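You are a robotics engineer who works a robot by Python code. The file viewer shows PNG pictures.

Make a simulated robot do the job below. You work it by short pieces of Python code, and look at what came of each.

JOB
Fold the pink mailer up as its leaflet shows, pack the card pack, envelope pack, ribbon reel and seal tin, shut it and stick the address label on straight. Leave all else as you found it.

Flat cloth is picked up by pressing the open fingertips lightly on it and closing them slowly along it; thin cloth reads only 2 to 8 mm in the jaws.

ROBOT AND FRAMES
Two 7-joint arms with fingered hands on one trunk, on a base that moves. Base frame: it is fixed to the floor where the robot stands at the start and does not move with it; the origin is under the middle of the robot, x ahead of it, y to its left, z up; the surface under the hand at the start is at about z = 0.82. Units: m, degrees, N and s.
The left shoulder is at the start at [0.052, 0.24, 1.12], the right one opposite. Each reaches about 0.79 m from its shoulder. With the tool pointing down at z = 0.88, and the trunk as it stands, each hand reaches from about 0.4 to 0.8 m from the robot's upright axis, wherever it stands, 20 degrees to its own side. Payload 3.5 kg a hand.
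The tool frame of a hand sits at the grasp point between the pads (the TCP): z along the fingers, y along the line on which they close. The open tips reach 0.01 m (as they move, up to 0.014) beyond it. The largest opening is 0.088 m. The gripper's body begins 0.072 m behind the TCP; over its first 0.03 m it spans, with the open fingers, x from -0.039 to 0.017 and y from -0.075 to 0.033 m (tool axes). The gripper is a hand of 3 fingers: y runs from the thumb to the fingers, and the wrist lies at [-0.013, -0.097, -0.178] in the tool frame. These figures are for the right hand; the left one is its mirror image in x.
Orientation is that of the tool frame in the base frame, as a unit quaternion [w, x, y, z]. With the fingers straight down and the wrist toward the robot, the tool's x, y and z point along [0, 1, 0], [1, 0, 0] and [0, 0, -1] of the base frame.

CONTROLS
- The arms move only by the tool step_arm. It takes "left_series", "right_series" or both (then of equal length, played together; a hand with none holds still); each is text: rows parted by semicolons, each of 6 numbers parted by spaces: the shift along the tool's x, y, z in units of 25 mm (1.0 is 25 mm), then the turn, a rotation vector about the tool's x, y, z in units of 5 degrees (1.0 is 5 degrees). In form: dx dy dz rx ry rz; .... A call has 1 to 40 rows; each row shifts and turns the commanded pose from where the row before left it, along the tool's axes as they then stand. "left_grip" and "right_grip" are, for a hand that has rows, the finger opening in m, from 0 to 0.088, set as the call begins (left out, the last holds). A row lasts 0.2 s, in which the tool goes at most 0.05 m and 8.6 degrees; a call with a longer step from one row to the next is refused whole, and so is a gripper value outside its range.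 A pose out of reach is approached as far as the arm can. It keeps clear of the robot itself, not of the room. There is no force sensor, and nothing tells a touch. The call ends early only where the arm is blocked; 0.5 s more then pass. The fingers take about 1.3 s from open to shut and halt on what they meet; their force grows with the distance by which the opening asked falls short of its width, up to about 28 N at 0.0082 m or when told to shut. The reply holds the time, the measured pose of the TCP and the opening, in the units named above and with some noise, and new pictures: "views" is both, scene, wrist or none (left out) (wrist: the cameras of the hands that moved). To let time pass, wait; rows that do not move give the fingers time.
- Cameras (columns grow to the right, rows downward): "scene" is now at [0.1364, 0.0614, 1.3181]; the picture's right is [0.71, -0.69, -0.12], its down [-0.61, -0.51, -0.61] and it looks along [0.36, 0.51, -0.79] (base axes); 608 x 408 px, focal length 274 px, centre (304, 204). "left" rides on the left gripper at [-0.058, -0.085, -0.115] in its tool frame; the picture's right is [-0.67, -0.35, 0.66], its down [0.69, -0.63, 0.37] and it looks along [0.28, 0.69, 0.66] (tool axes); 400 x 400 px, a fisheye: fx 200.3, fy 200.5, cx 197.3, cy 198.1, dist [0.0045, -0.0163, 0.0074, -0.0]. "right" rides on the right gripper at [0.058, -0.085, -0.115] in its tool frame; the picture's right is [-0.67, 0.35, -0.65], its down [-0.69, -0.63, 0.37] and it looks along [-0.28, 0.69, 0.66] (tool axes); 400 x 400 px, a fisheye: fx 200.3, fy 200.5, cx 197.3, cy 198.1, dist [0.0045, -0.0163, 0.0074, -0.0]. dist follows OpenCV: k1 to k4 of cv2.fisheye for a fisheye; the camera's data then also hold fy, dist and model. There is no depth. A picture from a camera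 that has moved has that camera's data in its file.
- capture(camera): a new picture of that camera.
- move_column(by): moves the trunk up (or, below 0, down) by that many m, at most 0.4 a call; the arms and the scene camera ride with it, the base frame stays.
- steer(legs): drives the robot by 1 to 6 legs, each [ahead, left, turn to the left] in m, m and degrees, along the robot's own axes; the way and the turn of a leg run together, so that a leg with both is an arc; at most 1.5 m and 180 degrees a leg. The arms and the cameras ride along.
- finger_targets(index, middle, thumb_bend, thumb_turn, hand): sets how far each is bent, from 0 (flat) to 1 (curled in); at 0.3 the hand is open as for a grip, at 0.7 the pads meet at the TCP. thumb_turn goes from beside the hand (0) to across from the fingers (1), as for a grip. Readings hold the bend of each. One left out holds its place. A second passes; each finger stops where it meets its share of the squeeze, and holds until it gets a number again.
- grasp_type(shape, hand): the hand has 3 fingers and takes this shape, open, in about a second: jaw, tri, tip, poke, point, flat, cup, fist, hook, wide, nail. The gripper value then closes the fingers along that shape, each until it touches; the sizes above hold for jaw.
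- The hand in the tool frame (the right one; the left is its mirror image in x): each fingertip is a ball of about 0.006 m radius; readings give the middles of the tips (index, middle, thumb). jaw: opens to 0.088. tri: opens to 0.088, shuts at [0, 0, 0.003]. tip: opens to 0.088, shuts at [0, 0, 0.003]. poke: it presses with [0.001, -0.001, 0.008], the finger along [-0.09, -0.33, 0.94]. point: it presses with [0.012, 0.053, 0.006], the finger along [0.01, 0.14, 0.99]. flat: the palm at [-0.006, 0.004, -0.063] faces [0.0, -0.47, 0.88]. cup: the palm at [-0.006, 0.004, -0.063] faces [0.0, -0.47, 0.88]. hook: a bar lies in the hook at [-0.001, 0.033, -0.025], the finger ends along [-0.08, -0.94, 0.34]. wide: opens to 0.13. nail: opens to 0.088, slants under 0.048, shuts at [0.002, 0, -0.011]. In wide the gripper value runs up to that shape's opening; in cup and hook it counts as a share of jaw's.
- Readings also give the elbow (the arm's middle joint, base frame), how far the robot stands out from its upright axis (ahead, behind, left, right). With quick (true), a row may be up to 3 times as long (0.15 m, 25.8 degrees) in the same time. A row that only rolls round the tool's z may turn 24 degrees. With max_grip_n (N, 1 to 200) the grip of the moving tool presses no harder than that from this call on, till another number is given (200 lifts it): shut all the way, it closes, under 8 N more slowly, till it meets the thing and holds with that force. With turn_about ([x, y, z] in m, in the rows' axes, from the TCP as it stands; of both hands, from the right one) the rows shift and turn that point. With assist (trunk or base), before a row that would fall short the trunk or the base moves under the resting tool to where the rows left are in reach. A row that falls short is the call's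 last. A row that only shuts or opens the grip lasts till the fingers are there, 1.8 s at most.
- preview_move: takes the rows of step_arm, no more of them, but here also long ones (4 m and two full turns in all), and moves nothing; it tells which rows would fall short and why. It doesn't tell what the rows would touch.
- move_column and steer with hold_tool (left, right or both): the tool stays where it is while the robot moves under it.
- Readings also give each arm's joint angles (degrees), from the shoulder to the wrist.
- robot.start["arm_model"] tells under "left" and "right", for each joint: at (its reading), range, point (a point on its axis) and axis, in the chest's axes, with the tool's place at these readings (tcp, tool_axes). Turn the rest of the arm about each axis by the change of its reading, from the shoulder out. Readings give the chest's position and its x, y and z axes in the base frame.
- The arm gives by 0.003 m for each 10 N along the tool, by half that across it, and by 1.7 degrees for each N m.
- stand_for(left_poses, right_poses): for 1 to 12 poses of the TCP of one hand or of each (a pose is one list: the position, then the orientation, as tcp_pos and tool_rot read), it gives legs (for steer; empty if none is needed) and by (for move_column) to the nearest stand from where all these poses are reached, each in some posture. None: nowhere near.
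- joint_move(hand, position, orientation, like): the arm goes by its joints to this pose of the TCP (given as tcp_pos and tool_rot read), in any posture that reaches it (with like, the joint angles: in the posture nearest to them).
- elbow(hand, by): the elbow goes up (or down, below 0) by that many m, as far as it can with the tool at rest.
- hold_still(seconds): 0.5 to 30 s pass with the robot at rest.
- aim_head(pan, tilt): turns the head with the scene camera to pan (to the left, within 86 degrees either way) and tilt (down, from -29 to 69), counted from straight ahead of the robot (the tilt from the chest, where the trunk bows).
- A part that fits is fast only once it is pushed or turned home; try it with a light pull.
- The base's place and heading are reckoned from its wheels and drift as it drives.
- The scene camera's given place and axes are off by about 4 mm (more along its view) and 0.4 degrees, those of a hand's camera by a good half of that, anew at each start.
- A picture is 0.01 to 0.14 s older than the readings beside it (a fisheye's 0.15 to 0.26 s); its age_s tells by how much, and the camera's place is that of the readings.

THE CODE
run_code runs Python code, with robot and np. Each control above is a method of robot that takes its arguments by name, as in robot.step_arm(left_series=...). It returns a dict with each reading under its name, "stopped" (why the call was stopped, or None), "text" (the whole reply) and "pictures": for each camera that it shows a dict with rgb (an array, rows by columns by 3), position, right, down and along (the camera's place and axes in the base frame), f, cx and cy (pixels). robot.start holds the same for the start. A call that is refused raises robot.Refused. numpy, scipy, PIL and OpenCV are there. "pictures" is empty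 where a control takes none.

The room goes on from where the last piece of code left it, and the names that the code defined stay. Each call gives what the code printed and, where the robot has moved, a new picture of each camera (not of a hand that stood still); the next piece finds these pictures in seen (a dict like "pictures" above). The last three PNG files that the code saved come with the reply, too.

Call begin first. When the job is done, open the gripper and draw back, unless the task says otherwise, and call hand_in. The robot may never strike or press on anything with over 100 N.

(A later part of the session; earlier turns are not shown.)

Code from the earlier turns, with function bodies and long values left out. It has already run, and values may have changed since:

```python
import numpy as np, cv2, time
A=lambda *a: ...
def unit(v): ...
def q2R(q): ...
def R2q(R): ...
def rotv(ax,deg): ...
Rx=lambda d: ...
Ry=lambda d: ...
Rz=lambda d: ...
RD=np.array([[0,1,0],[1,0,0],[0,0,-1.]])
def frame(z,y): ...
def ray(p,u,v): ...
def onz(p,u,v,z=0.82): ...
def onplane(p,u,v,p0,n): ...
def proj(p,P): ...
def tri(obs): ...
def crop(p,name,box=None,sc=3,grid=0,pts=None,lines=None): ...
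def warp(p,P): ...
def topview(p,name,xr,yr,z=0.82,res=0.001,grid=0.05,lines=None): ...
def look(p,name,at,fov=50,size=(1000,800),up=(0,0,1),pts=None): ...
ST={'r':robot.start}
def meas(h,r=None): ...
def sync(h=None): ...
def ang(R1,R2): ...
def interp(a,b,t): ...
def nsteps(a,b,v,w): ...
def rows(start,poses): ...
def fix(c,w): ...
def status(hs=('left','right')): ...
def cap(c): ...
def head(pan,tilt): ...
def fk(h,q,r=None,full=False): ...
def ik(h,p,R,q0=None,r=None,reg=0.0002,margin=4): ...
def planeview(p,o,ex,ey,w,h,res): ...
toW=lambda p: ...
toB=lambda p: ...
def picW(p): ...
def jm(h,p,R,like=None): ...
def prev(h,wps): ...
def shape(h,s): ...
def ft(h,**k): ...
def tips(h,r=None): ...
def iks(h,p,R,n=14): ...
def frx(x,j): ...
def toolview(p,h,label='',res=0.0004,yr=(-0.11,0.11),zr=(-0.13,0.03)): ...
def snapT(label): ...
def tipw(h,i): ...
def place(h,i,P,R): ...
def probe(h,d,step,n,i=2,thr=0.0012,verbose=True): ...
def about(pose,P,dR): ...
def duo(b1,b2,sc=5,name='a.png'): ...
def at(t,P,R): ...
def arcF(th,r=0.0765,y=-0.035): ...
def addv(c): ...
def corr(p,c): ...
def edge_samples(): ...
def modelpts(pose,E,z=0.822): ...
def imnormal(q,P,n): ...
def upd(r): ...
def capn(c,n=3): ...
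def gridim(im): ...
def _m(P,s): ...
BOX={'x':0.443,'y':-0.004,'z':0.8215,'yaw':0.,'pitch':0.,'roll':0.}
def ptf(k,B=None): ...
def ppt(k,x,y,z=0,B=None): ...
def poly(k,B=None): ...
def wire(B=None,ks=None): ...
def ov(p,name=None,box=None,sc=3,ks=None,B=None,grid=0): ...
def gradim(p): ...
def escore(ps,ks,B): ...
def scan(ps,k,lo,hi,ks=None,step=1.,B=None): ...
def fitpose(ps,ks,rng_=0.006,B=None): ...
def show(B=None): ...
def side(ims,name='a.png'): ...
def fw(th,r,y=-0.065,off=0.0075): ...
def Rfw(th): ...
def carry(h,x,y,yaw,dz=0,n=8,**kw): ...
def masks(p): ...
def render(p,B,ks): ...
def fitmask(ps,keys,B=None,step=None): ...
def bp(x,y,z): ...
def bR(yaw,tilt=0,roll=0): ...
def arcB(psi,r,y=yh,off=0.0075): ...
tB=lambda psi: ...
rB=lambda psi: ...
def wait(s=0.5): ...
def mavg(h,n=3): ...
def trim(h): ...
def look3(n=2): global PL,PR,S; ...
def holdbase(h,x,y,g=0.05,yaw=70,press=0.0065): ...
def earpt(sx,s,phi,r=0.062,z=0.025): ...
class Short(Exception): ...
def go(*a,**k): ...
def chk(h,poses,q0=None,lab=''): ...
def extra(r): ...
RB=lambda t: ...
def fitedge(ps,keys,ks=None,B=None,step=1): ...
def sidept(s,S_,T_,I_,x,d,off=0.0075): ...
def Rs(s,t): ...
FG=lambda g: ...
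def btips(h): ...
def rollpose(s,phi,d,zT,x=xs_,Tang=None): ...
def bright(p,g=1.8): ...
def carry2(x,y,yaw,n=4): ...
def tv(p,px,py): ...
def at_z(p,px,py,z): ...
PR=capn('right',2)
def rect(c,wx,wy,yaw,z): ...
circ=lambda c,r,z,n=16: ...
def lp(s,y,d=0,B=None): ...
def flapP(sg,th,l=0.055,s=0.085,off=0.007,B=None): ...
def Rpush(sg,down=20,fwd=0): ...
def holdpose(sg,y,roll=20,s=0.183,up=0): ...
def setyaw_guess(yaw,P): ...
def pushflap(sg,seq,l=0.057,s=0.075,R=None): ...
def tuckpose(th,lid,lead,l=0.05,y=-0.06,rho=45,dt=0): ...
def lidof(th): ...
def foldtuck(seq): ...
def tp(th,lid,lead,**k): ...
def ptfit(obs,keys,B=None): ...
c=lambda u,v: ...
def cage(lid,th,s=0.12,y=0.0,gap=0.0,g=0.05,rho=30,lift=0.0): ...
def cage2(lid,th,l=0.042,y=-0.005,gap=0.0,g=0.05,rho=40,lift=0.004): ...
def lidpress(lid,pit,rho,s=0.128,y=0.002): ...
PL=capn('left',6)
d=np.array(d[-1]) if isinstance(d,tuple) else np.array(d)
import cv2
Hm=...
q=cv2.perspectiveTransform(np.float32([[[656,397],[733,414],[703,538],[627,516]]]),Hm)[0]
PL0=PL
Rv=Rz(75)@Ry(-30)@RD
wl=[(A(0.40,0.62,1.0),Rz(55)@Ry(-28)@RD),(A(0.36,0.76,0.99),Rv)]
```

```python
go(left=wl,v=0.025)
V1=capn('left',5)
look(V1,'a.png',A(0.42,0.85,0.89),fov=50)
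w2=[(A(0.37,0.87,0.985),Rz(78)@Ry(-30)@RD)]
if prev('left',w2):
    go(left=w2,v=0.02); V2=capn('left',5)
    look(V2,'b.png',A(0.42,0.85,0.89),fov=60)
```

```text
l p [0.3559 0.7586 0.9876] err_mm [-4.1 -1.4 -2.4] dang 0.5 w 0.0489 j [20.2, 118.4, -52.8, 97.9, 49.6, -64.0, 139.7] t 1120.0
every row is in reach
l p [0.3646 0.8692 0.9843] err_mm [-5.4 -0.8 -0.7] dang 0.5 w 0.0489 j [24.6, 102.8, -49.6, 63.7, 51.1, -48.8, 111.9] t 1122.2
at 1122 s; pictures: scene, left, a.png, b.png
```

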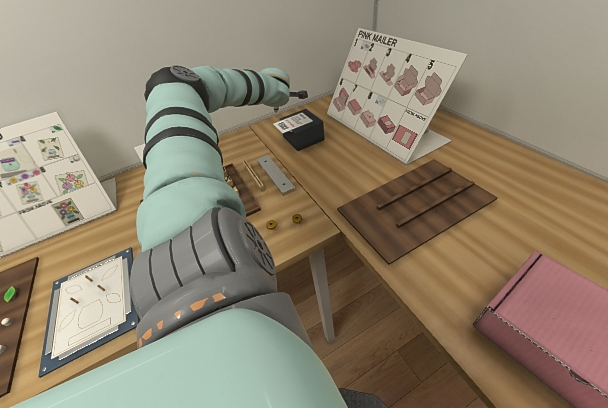

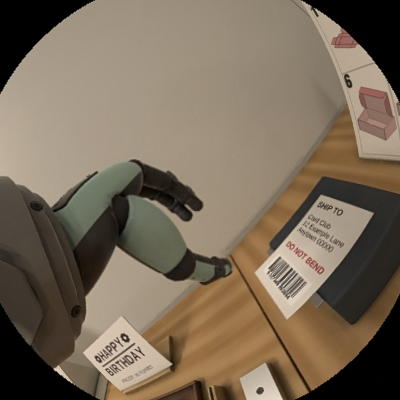

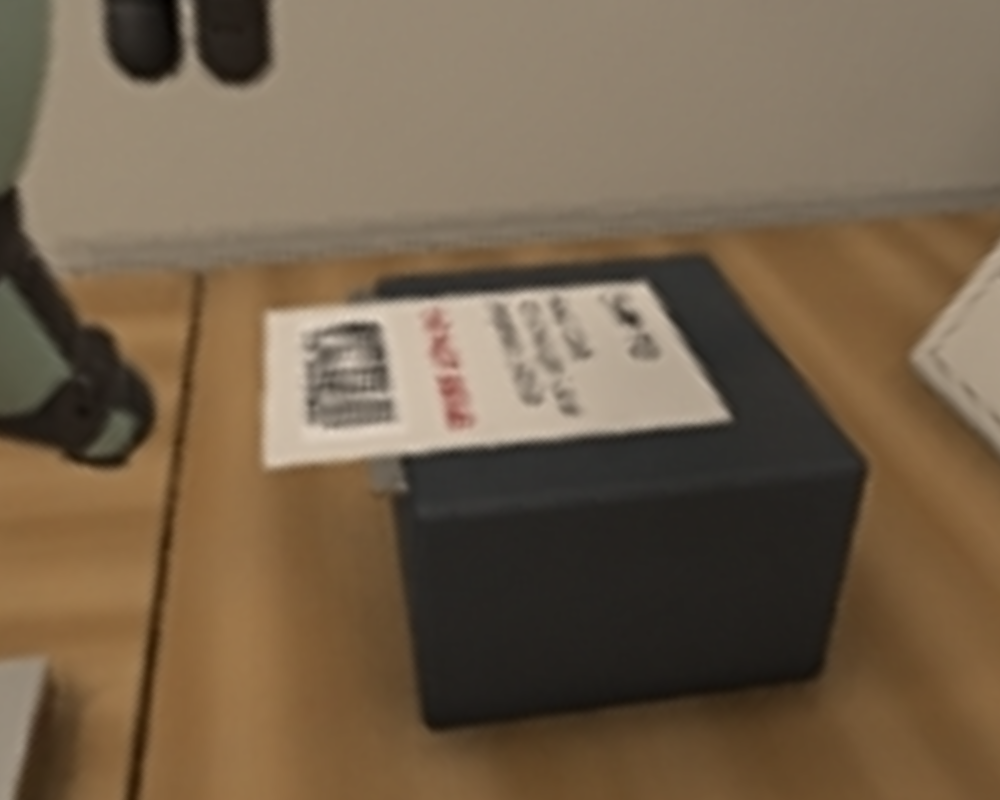

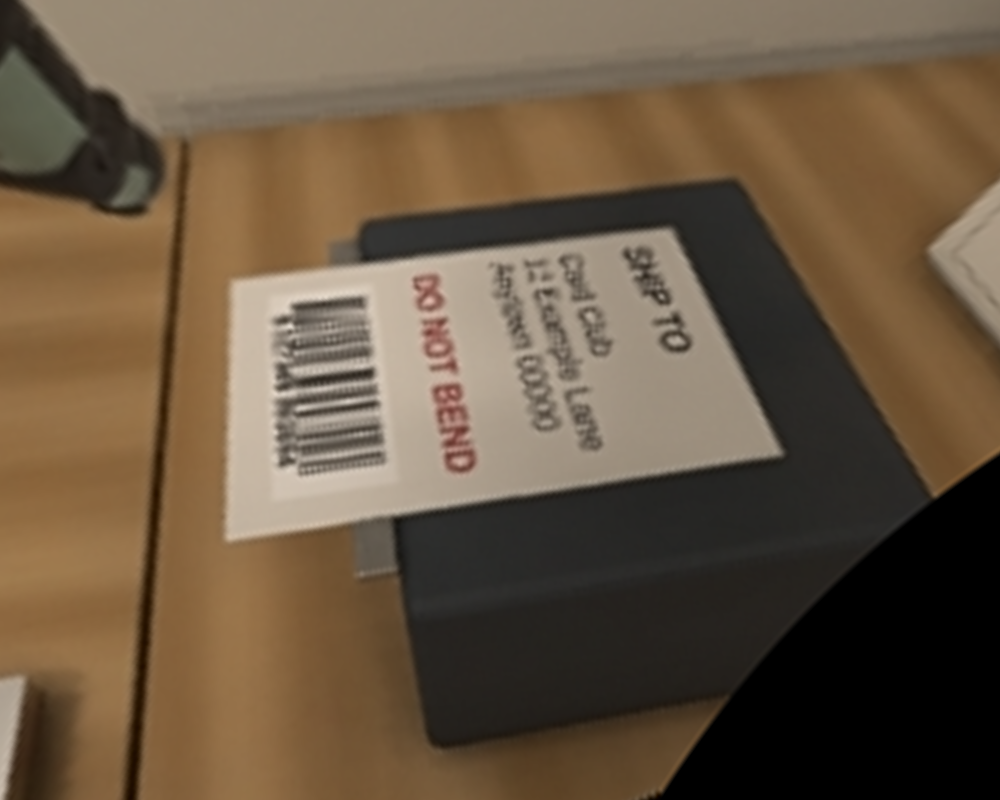

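```python
def lray(p,at_,fov,u,v,size=(1000,800)):
    o=np.array(p['position']); a=unit(np.array(at_)-o); r=unit(np.cross(a,A(0,0,1))); d=np.cross(a,r)
    f=size[0]/2/np.tan(np.radians(fov/2))
    return o,unit(a+r*(u-size[0]/2)/f+d*(v-size[1]/2)/f)
def tri2(rs):
    M=sum(np.eye(3)-np.outer(d,d) for o,d in rs); b=sum((np.eye(3)-np.outer(d,d))@o for o,d in rs)
    X=np.linalg.solve(M,b); return X,[round(1000*np.linalg.norm(np.cross(X-o,d)),1) for o,d in rs]
T0=A(0.42,0.85,0.89)
names=['nearL','nearR','farR','farL','barR_tip','dispNRbot']
a=[(265,311),(266,467),(733,420),(647,280),(374,490),(428,728)]
b=[(232,280),(226,541),(784,455),(671,227),(357,575),(435,746)]
c0_=[(313,291),(315,368),None,None,None,(440,612)]
LC={}
for n,u,v,w in zip(names,a,b,c0_):
    rs=[lray(V1,T0,50,*u),lray(V2,T0,60,*v)]
    if w: rs.append(lray(PL0,A(0.42,0.85,0.87),40,*w))
    X,e=tri2(rs); LC[n]=X; print(n,X,e)
S=capn('scene',5)
pts=[LC[n] for n in names]
crop(S,'s.png',(255,90,345,165),11,pts=pts)
look(V1,'a.png',T0,fov=50,pts=pts)
```

```text
nearL [0.3602 0.8958 0.8961] [np.float64(2.0), np.float64(1.2), np.float64(0.9)]
nearR [0.3609 0.8204 0.8955] [np.float64(1.3), np.float64(0.7), np.float64(0.6)]
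farR [0.4721 0.818  0.8991] [np.float64(0.2), np.float64(0.2)]
farL [0.47   0.8874 0.9027] [np.float64(0.1), np.float64(0.1)]
barR_tip [0.385  0.8077 0.8965] [np.float64(0.7), np.float64(0.7)]
dispNRbot [0.3944 0.8007 0.822 ] [np.float64(1.9), np.float64(0.8), np.float64(1.2)]
at 1122 s; pictures: s.png, a.png
```

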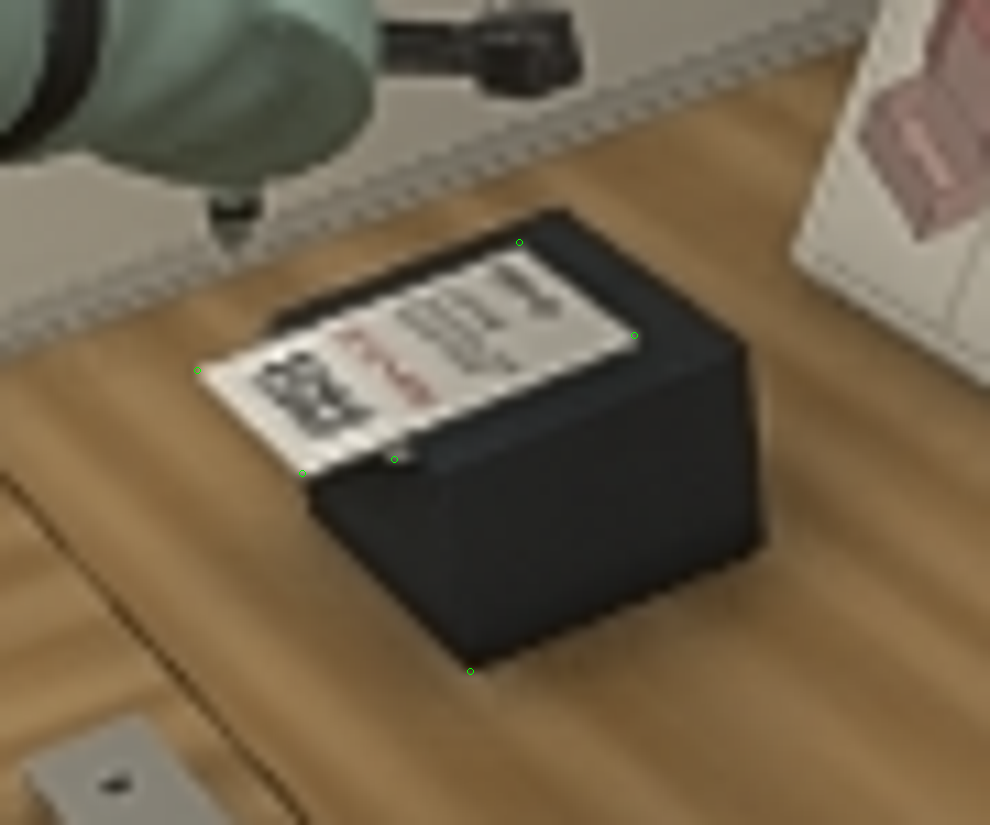

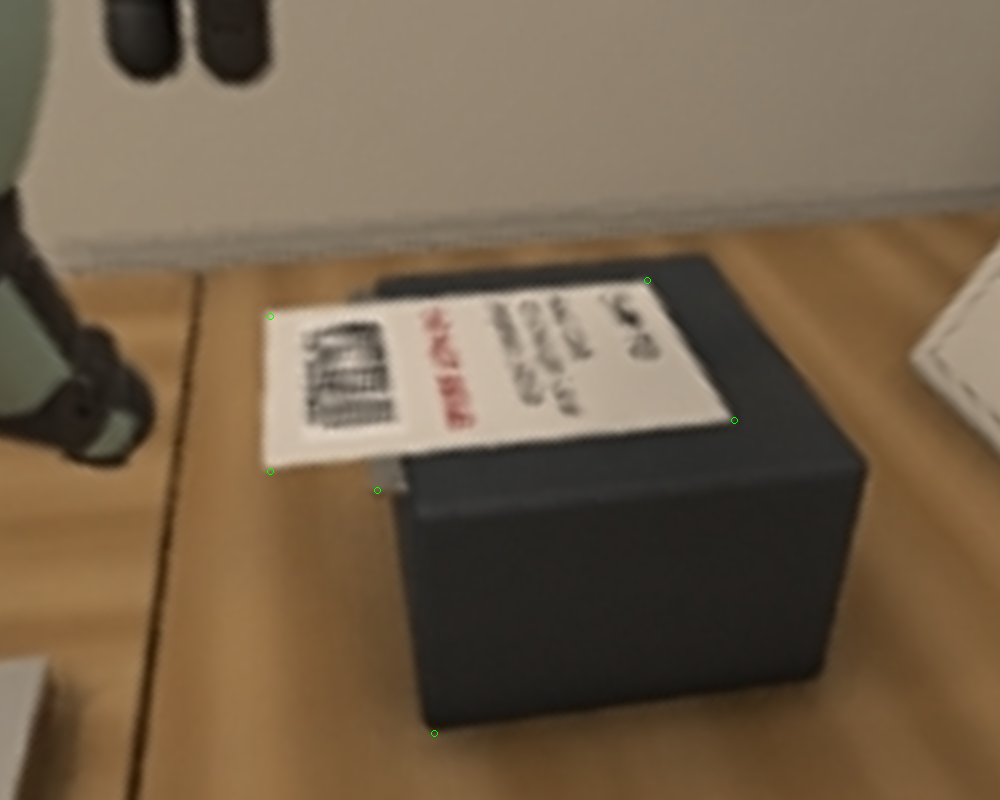

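```python
def Rlab(phi,dl=0): 
    z=Rz(phi)@Ry(dl)@A(1,0,0); y=Rz(phi)@Ry(dl)@A(0,0,-1)
    return np.column_stack([np.cross(y,z),y,z])
BOX.update(lid=90.5,tuck=90)
S=capn('scene',3)
Pg=A(0.369,0.857,0.897)
seeds=[[20,90,-40,70,-60,-50,100],[20,90,-40,70,120,50,-80],[20,70,-20,70,-100,60,-20],[20,70,-20,70,60,-60,-100],[20,70,-20,70,-100,-60,0],[20,70,-20,70,100,60,100],[20,70,-20,70,-120,60,-120]]
for phi in (15,25):
  for q0 in seeds:
    q,e=ik('left',Pg,Rlab(phi),q0)
    if e>0.002: print(phi,'fail',np.round(q),round(e,3)); continue
    path=[(A(0.35,0.85,0.95),Rlab(phi)),(A(0.40,0.60,0.99),Rlab(phi,10)),(A(0.46,0.35,0.99),Rlab(phi,10)),(A(0.46,0.15,0.97),Rlab(phi+5,10)),(bp(-0.05,-0.02,0.097),Rlab(phi+10.5,11))]
    qq=q; out=[]
    for P_,R_ in path:
        qq,e=ik('left',P_,R_,qq); out.append(round(e,3))
    print(phi,np.round(q),'->',np.round(qq),out)
print(ST['r']['stands out'],ST['r']['trunk travel left (down, up)'])
```

```text
15 fail [  30.   79.  -94.   11. -123.  -62.  108.] 0.003
15 fail [  27.   79.  -75.   11.    6.   61. -103.] 0.003
15 fail [ 21.  71.  29.  11. -99.  66. -95.] 0.003
15 fail [  26.   79.  -67.   11.   -0.   61. -102.] 0.003
15 fail [  26.   79.  -65.   11. -150.  -61.  111.] 0.003
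15 fail [ 21.  73.  14.  11. 131. -65. 120.] 0.003
15 fail [ 21.  75.  -8.  11. -59.  62. -96.] 0.003
25 [  29.   92.  -85.   40. -128.  -36.   94.] -> [ -62.  143.   72.  138. -134.   56.  111.] [0.0, 0.0, 0.0, 0.096, 0.224]
25 [  29.   92.  -85.   40.   33.   36. -104.] -> [  93.   10.  -86.   93.  109. -141.   12.] [0.0, 0.0, 0.0, 0.0, 0.0]
25 [  1.  71.  18.  39. -84.  45. -61.] -> [ -62.  143.   72.  138. -134.   56.  111.] [0.0, 0.0, 0.0, 0.096, 0.224]
25 fail [ -14.   86.   -8.   62.   90.   -9. -168.] 0.044
25 [  24.   92.  -75.   40. -136.  -35.   97.] -> [ -62.  143.   72.  138. -134.   56.  111.] [0.0, 0.0, 0.0, 0.096, 0.224]
25 [ -1.  77.   1.  39. 140. -38. 135.] -> [-62. 143.  47. 140. 160.  43. 157.] [0.0, 0.076, 0.071, 0.148, 0.257]
25 [  1.  70.  19.  39. -85.  45. -61.] -> [ -62.  143.   72.  138. -134.   56.  111.] [0.0, 0.0, 0.0, 0.096, 0.224]
[0.501, 0.26, 0.91, 0.589] [-0.222, 0.233]
at 1122 s; pictures: none, as the robot has not moved
```

```python
from scipy.spatial.transform import Rotation as Rot, Slerp
def dense(W,n=5):
    out=[]
    for (p0,R0),(p1,R1) in zip(W[:-1],W[1:]):
        sl=Slerp([0,1],Rot.from_matrix([R0,R1]))
        for t in np.arange(1,n+1)/n: out.append((p0+(p1-p0)*t,sl(t).as_matrix()))
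    return out
phi=27
route=[(Pg,Rlab(phi)),(A(0.36,0.85,0.95),Rlab(phi)),(A(0.42,0.66,0.98),Rlab(40,5)),(A(0.50,0.40,0.98),Rlab(20,10)),(A(0.50,0.18,0.97),Rlab(20,10)),(bp(-0.05,-0.02,0.097),Rlab(phi+10.5,11))]
qB=ik('left',Pg,Rlab(phi),[29,92,-85,40,33,36,-104])[0]; print(qB)
chk('left',dense(route,3),q0=qB)
```

```text
[  29.0384   93.3569  -84.0518   43.4823   35.2814   32.4584 -103.969 ]
 [  29.   97.  -84.   48.   36.   31. -104.] err 0.0000 wrist [0.21 0.76 1.01]
 [  29.  101.  -84.   52.   36.   30. -104.] err 0.0000 wrist [0.21 0.76 1.03]
 [  30.  104.  -84.   56.   35.   30. -103.] err 0.0000 wrist [0.21 0.76 1.05]
 [  40.  114.  -86.   81.   66.    8. -122.] err 0.0000 wrist [0.24 0.68 1.06]
 [ 58. 118. -93.  98.  37. -16. -81.] err 0.0000 wrist [0.27 0.61 1.08]
 [ 62. 118. -87. 110.  49. -38. -77.] err 0.0000 wrist [0.3  0.54 1.09]
 [ 65. 115. -84. 120.  52. -49. -75.] err 0.0000 wrist [0.32 0.47 1.1 ]
 [ 68. 107. -81. 127.  57. -61. -73.] err 0.0000 wrist [0.33 0.4  1.1 ]
 [ 74.  97. -79. 129.  63. -72. -70.] err 0.0000 wrist [0.36 0.33 1.11]
 [ 77.  84. -79. 133.  68. -90. -55.] err 0.0000 wrist [0.36 0.26 1.1 ]
 [  83.   70.  -81.  132.   75. -105.  -40.] err 0.0000 wrist [0.36 0.19 1.1 ]
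 [  89.   55.  -85.  127.   82. -116.  -27.] err 0.0000 wrist [0.36 0.11 1.1 ]
 [  95.   39.  -91.  119.   93. -124.   -9.] err 0.0000 wrist [0.35 0.04 1.08]
 [ 100.   24.  -94.  107.  103. -126.    3.] err 0.0000 wrist [ 0.34 -0.04  1.06]
 [ 102.    9.  -94.   92.  110. -127.    8.] err 0.0000 wrist [ 0.33 -0.12  1.05]
at 1122 s; pictures: none, as the robot has not moved
```

```python
w=[(A(0.30,0.76,1.10),Rz(75)@Ry(-40)@RD)]
if prev('left',w): go(left=w,v=0.025,lg=0.03)
Pp,Rp=A(0.29,0.80,1.08),Rlab(30,0)
ql,e=ik('left',Pp,Rp,qB); print(ql,e)
jm('left',Pp,Rp,like=ql)
status()
pre=[(A(0.315,0.83,0.97),Rlab(phi)),(Pg-0.045*Rlab(phi)[:,2],Rlab(phi))]
print(prev('left',pre+route))
```

```text
every row is in reach
l p [0.2961 0.7589 1.1022] err_mm [-3.9 -1.1  2.2] dang 0.5 w 0.0271 j [25.0, 140.0, -63.9, 110.4, 42.7, -58.6, 149.4] t 1124.0
[  31.1355  134.2769  -86.5622   85.9308   40.778    27.4813 -102.2065] 3.6060108624607076e-07
l p [0.2911 0.8003 1.0806] err_mm [1.1 0.3 0.6] dang 0.3 w 0.0272 j [34.5, 135.2, -88.3, 87.0, 38.2, 26.3, -100.2] t 1127.8
l p [0.2911 0.8003 1.0806] err_mm [1.1 0.3 0.6] dang 0.3 w 0.0272 j [34.5, 135.2, -88.3, 87.0, 38.2, 26.3, -100.2] t 1127.8
r p [ 0.459  -0.2606  0.9787] err_mm [-1.  -0.6 -1.3] dang 0.5 w 0.0812 j [68.6, 94.3, -67.0, 112.2, -60.6, 46.8, 117.0] t 1127.8
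every row is in reach
True
at 1128 s; pictures: scene, left
```

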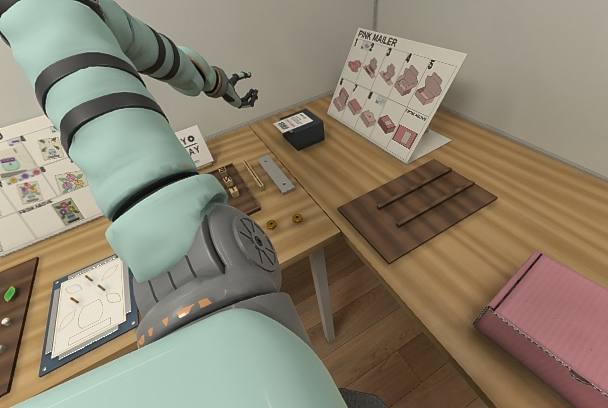

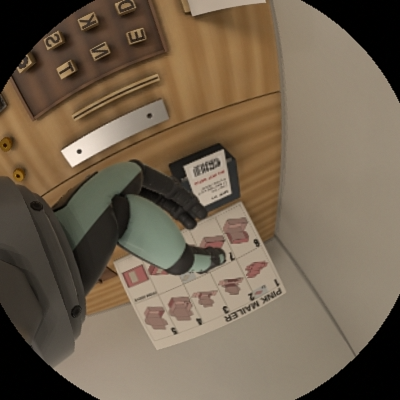

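```python
V3=capn('left',4)
go(left=pre[0],v=0.02); V4=capn('left',4)
go(left=(pre[1][0]+A(0,0,0.0),pre[1][1]),v=0.012); trim('left'); V5=capn('left',4)
print(tips('left'))
pts=[LC[n] for n in names[:4]]
T1=A(0.41,0.857,0.897)
look(V4,'a.png',T1,fov=50,pts=pts); look(V5,'b.png',T1,fov=60,pts=pts)
S=capn('scene',3); crop(S,'s.png',(200,70,345,165),7)
```

```text
l p [0.3154 0.8291 0.97  ] err_mm [ 0.4 -0.9  0. ] dang 0.3 w 0.0272 j [44.2, 115.6, -103.3, 71.4, 50.0, 31.4, -118.3] t 1129.5
l p [0.3291 0.8366 0.897 ] err_mm [0.2 0.1 0. ] dang 0.3 w 0.0272 j [39.6, 102.5, -105.8, 61.2, 62.8, 35.6, -128.5] t 1131.2
trim left [ 0.2  0.1 -0. ] 0.26
[[0.3293 0.8426 0.8763]
 [0.3351 0.8295 0.8761]
 [0.3298 0.8377 0.9182]]
at 1132 s; pictures: scene, left, a.png, b.png, s.png
```

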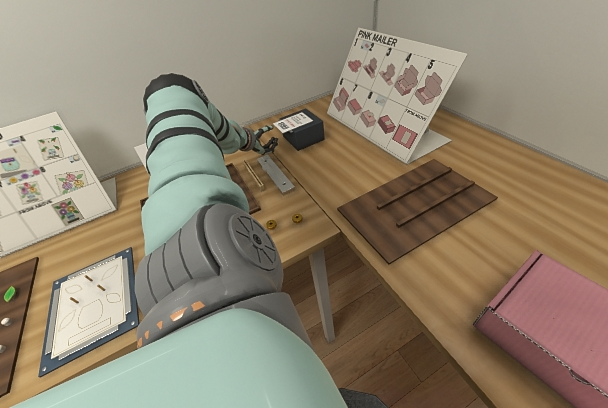

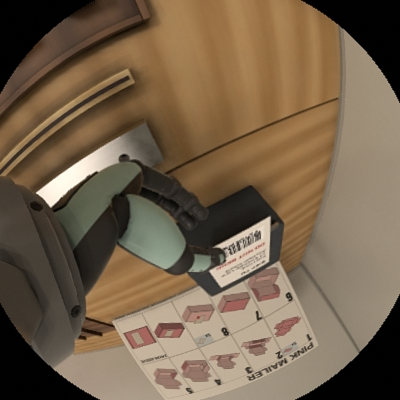

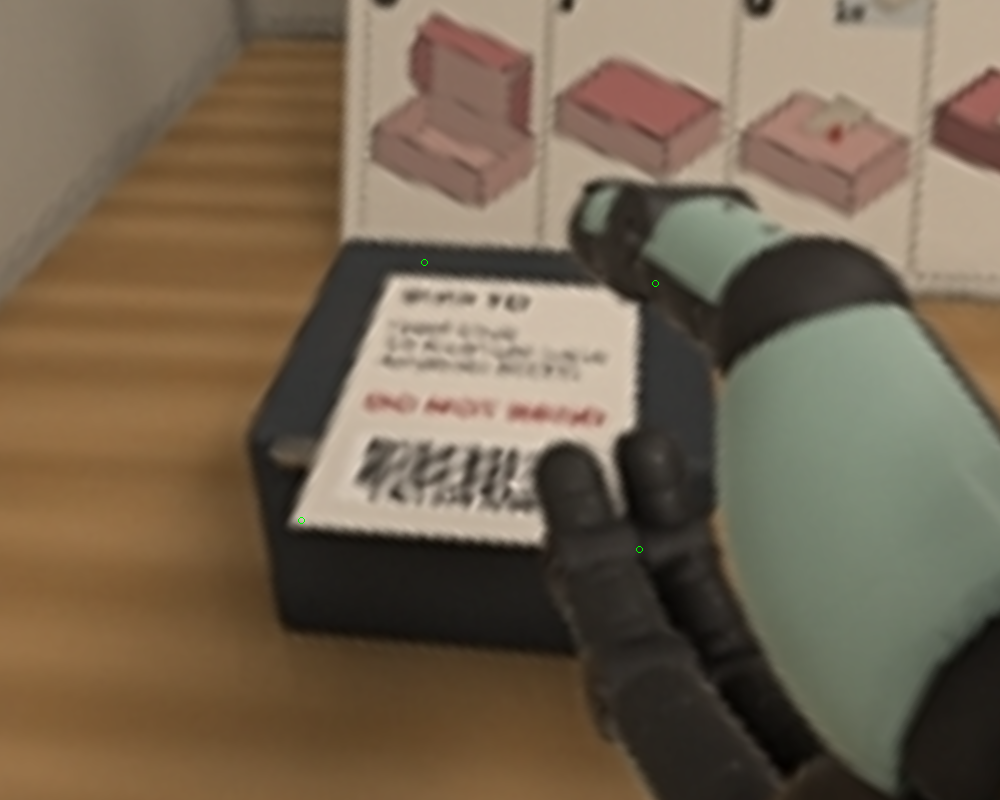

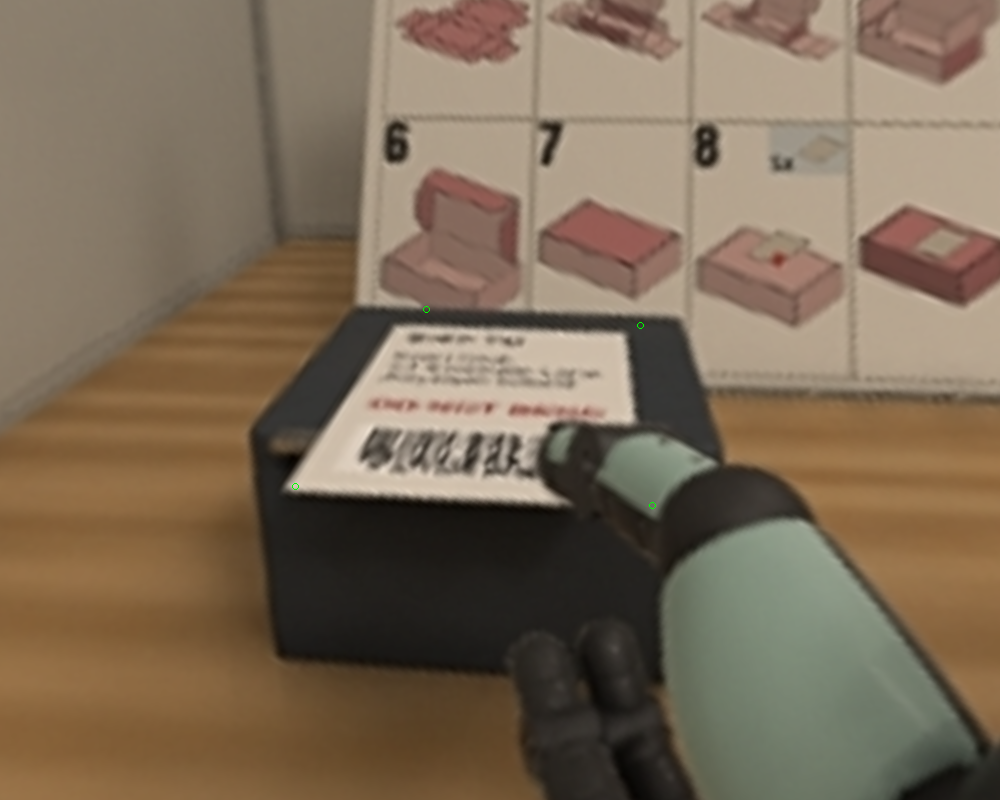

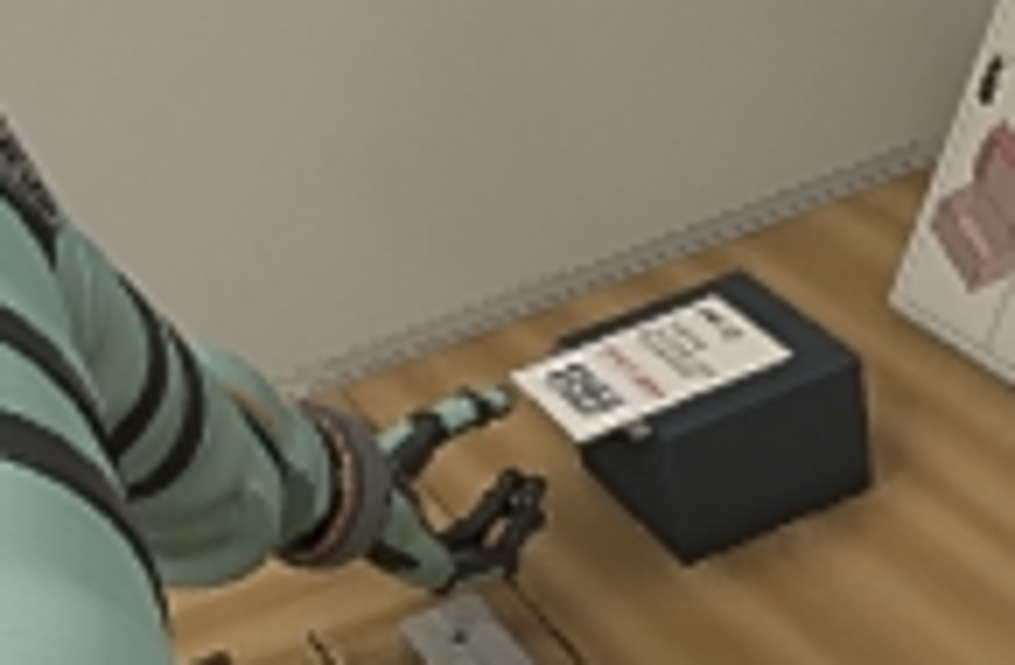

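```python
n4={'nearL':(290,526),'farL':(387,276)}; n5={'nearL':(281,490),'farL':(393,325),'farR':(629,333)}
for n,u,v in zip(names[:4],a,b):
    rs=[lray(V1,T0,50,*u),lray(V2,T0,60,*v)]; r2=[]
    if n in n4: r2.append(lray(V4,T1,50,*n4[n]))
    if n in n5: r2.append(lray(V5,T1,60,*n5[n]))
    X,e=tri2(rs+r2); LC[n]=X; print(n,X,[float(x) for x in e], tri2(r2)[0] if len(r2)>1 else '')
```

```text
nearL [0.3596 0.8983 0.895 ] [1.6, 1.9, 0.3, 0.6] [0.3574 0.8977 0.8966]
nearR [0.3612 0.8187 0.8977] [0.8, 0.8] 
farR [0.4738 0.8211 0.8959] [0.8, 0.9, 0.3] 
farL [0.4744 0.8996 0.895 ] [1.3, 2.0, 0.7, 0.6] [0.4701 0.899  0.897 ]
at 1132 s; pictures: none, as the robot has not moved
```

```python
Rg=Rlab(phi)
Pg=A(0.3695,0.8595,0.8955)-0.003*Rg[:,2]
go(left=(Pg-0.02*Rg[:,2],Rg),v=0.008); trim('left')
go(left=(Pg,Rg),v=0.005,hold=1)
print(tips('left'))
V6=capn('left',4)
pts=[LC[n] for n in names[:4]]
look(V6,'b.png',T1,fov=70,pts=pts)
S=capn('scene',3); crop(S,'s.png',(230,90,345,165),9)
```

```text
l p [0.3491 0.8502 0.896 ] err_mm [0.  1.1 0.5] dang 0.2 w 0.0272 j [41.1, 98.3, -106.1, 53.2, 56.8, 35.4, -120.8] t 1132.8
trim left [0.  1.1 0.5] 0.2
l p [0.3672 0.8573 0.8961] err_mm [ 0.3 -0.8  0.6] dang 0.3 w 0.0272 j [42.9, 94.2, -107.5, 45.7, 51.1, 36.0, -113.5] t 1134.6
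[[0.3683 0.8635 0.8751]
 [0.3741 0.8504 0.8749]
 [0.3688 0.8586 0.917 ]]
at 1135 s; pictures: scene, left, b.png, s.png
```

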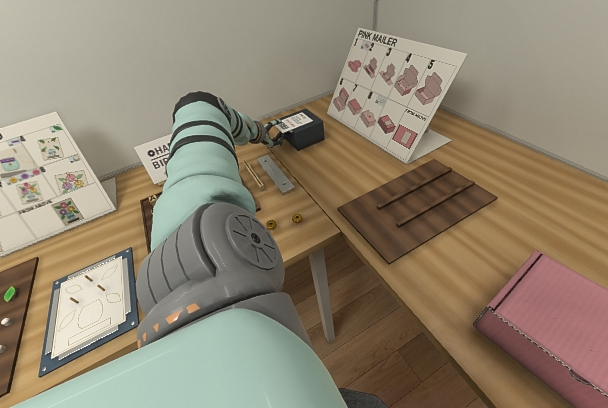

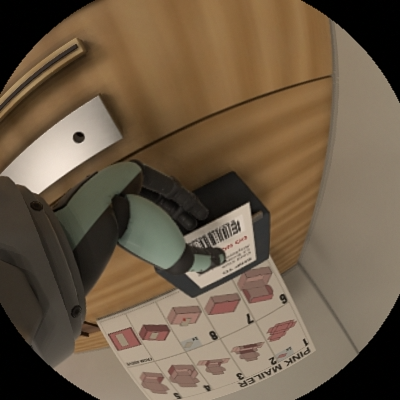

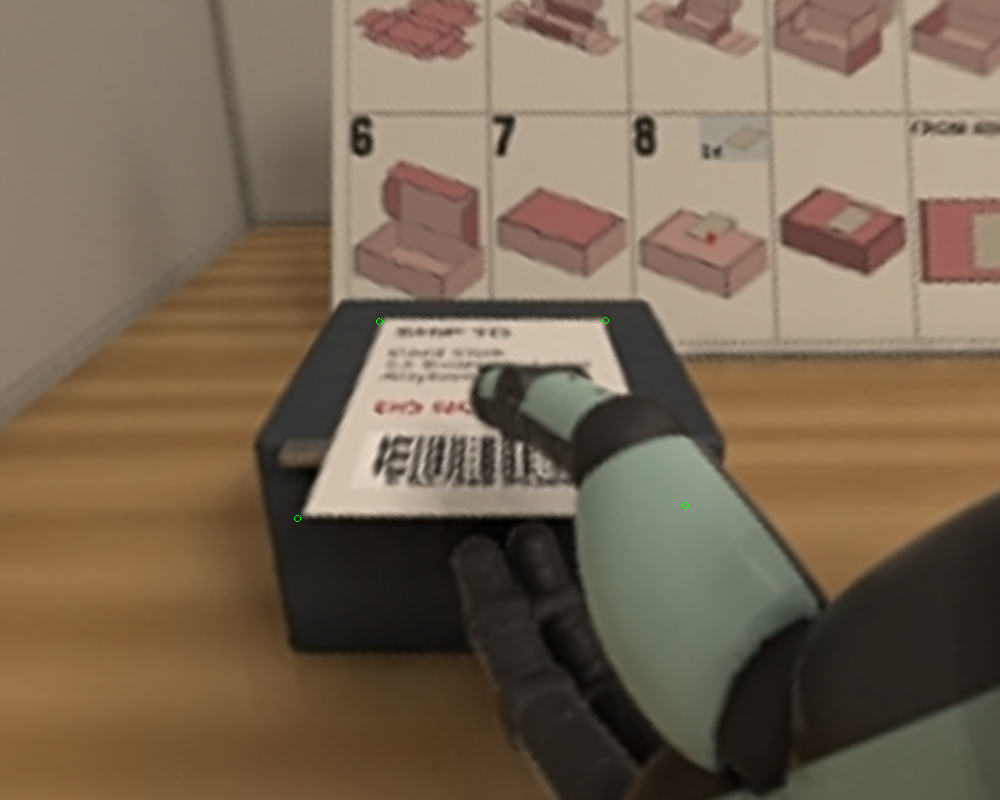

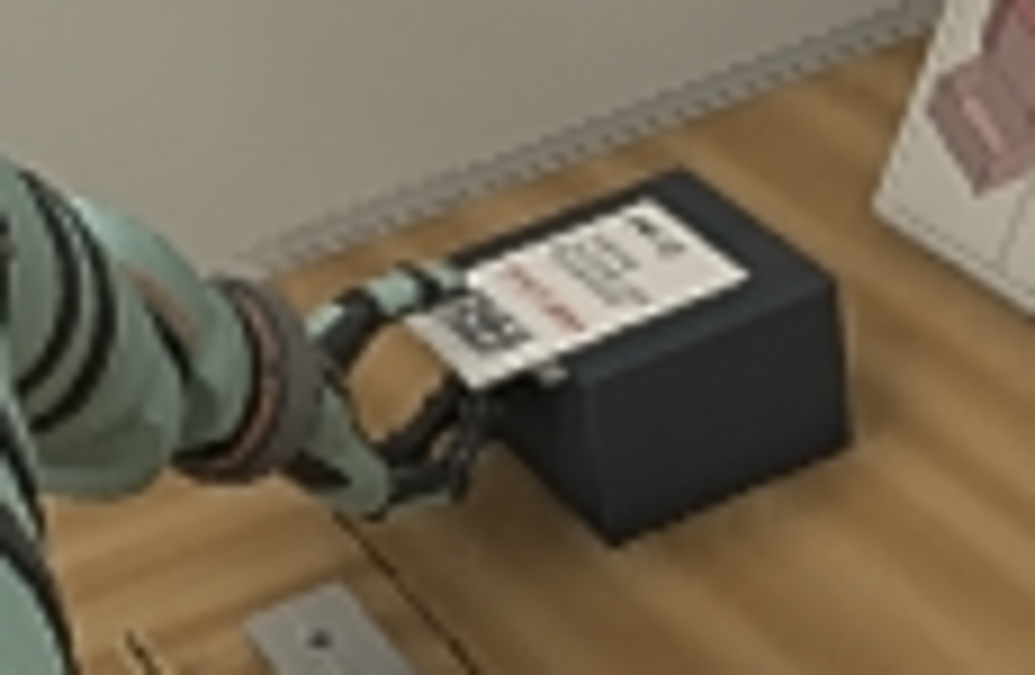

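```python
go(left=(None,None),lg=0.008,max_grip_n=10,hold=5); print(tips('left'))
go(left=(None,None),lg=0.0,hold=6); print(tips('left'))
V7=capn('left',4)
look(V7,'b.png',T1,fov=70,pts=pts)
S=capn('scene',3); crop(S,'s.png',(230,90,345,165),9)
```

```text
l p [0.3673 0.8572 0.896 ] err_mm [ 0.5 -1.   0.5] dang 0.3 w 0.007 j [42.9, 94.2, -107.5, 45.7, 51.2, 36.0, -113.5] t 1136.5
[[0.3691 0.8632 0.8864]
 [0.3744 0.8508 0.8856]
 [0.3693 0.8581 0.9069]]
l p [0.3673 0.8572 0.8961] err_mm [ 0.5 -1.   0.6] dang 0.3 w 0.0003 j [42.9, 94.2, -107.5, 45.7, 51.1, 36.0, -113.5] t 1138.3
[[0.3685 0.862  0.8942]
 [0.3745 0.8507 0.8915]
 [0.3689 0.8574 0.902 ]]
at 1138 s; pictures: scene, left, b.png, s.png
```

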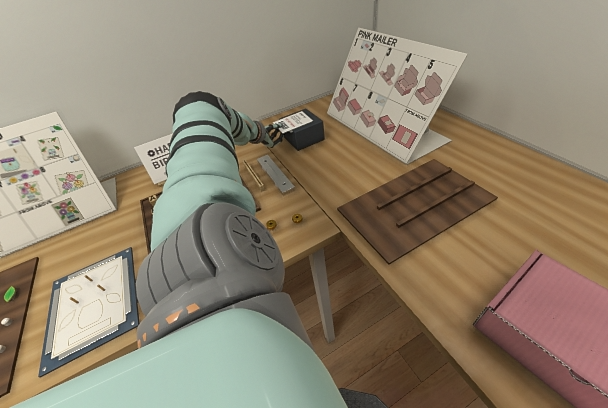

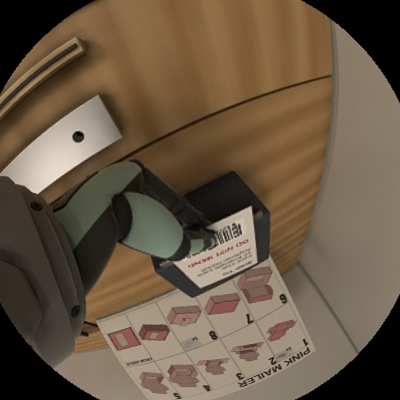

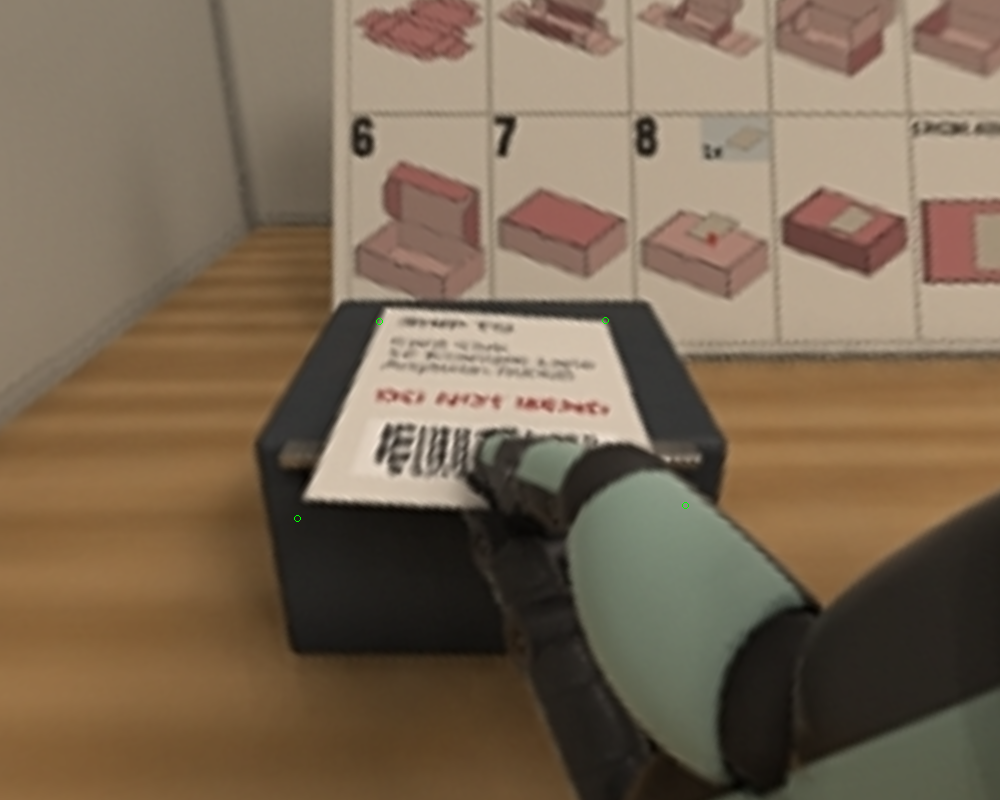

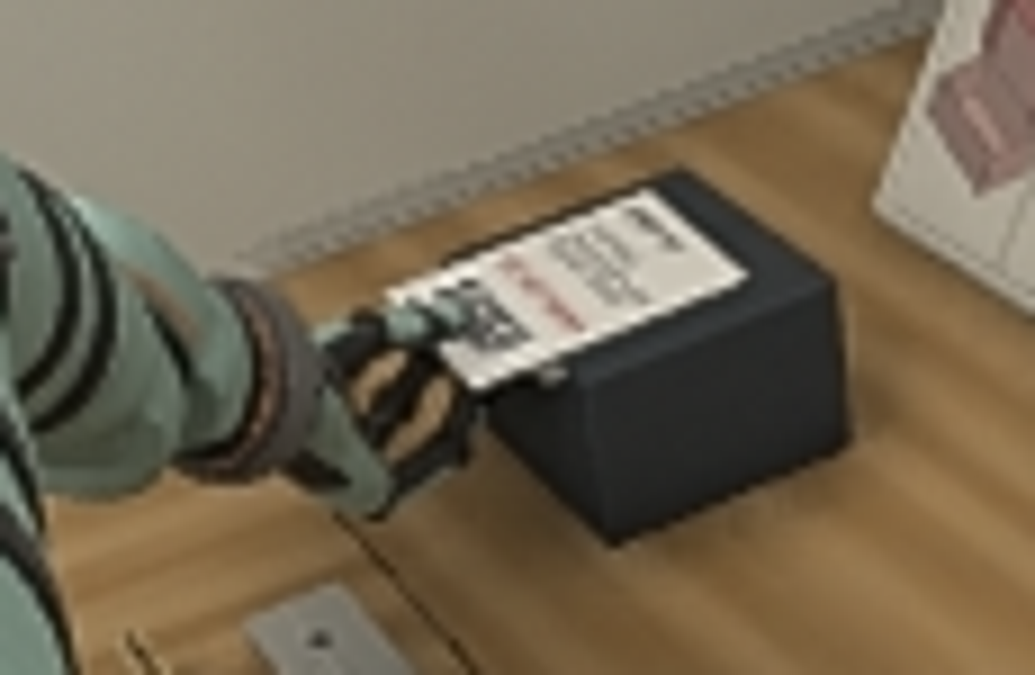

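```python
go(left=(Pg+A(-0.004,0,0.012),Rg),v=0.003,hold=1)
V8=capn('left',3); look(V8,'a.png',T1+A(0,0,0.012),fov=70)
go(left=(Pg+A(-0.01,-0.005,0.05),Rg),v=0.008,hold=2); print(tips('left'))
V9=capn('left',4); look(V9,'b.png',T1+A(-0.01,-0.005,0.05),fov=70,pts=[p+A(-0.01,-0.005,0.05) for p in pts])
S=capn('scene',3); crop(S,'s.png',(230,70,345,165),9,pts=[p+A(-0.01,-0.005,0.05) for p in pts])
```

```text
l p [0.3629 0.8564 0.9073] err_mm [ 0.1 -1.8 -0.2] dang 0.3 w 0.0003 j [43.8, 96.7, -107.3, 48.3, 49.9, 35.5, -113.1] t 1139.9
l p [0.356  0.852  0.9456] err_mm [-0.8 -1.2  0.1] dang 0.3 w 0.0003 j [48.0, 104.4, -106.3, 56.2, 43.7, 32.3, -109.4] t 1141.4
[[0.3571 0.8568 0.9437]
 [0.3626 0.8436 0.9422]
 [0.3586 0.8523 0.9517]]
at 1141 s; pictures: scene, left, a.png, b.png, s.png
```

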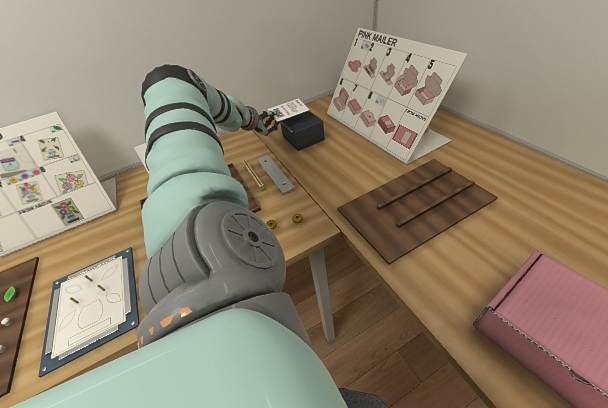

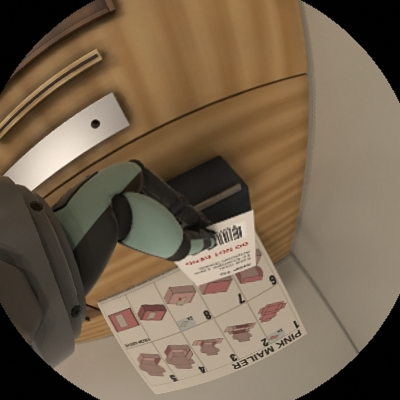

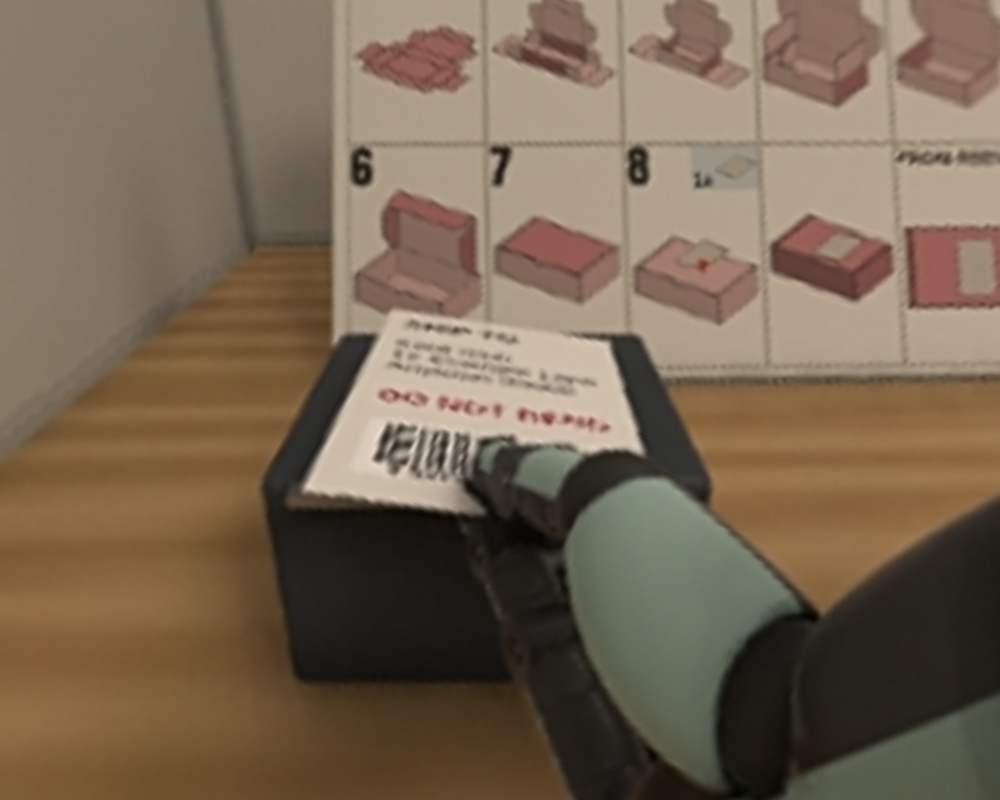

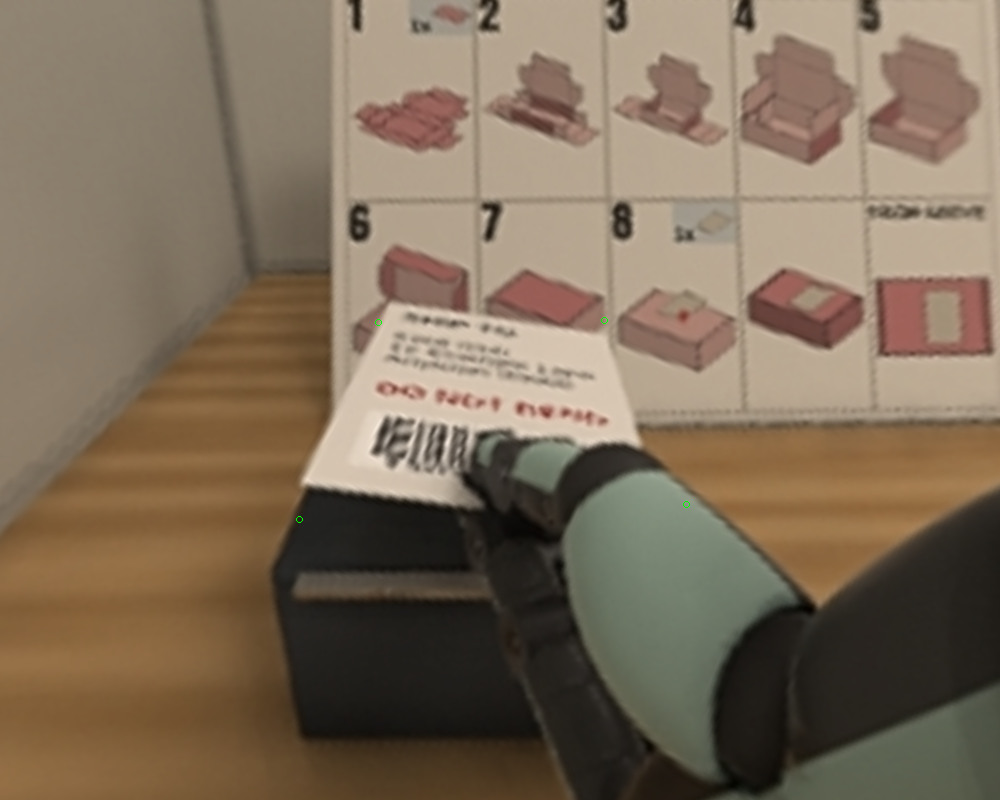

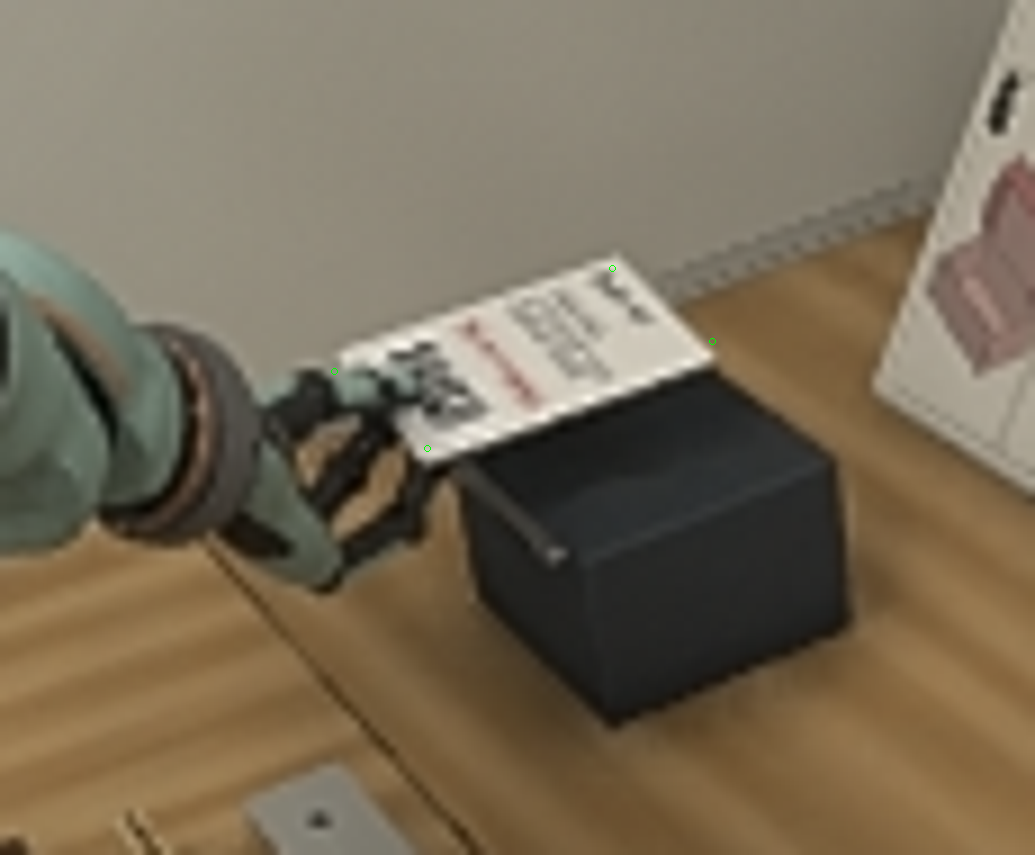

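```python
W=[(A(0.39,0.76,0.98),Rlab(33,2)),(A(0.42,0.66,0.99),Rlab(40,5)),(A(0.48,0.42,0.99),Rlab(22,8)),(A(0.49,0.28,0.99),Rlab(20,8))]
if prev('left',W): go(left=W,v=0.015,w=4)
print(tips('left'))
head(3,48)
look3(3)
print(fitmask([S,PR],['x','y','yaw']))
ov(S,'s.png',(130,100,430,300),4,ks=['lid','F','SL','SR']); ov(PR,'r.png',(80,60,240,230),6,ks=['lid','F','SL','SR']); crop(PL,'l.png',None,2.5)
```

```text
every row is in reach
l p [0.4905 0.2787 0.9911] err_mm [ 0.5 -1.3  1.1] dang 0.6 w 0.0003 j [97.0, 76.6, -97.6, 136.3, 71.4, -96.7, -38.6] t 1150.8
[[0.4913 0.2839 0.9884]
 [0.4969 0.2716 0.9875]
 [0.4929 0.2793 0.9957]]
{'x': 0.4947, 'y': 0.019, 'yaw': 9.2}
at 1152 s; pictures: scene, left, s.png, r.png, l.png
```

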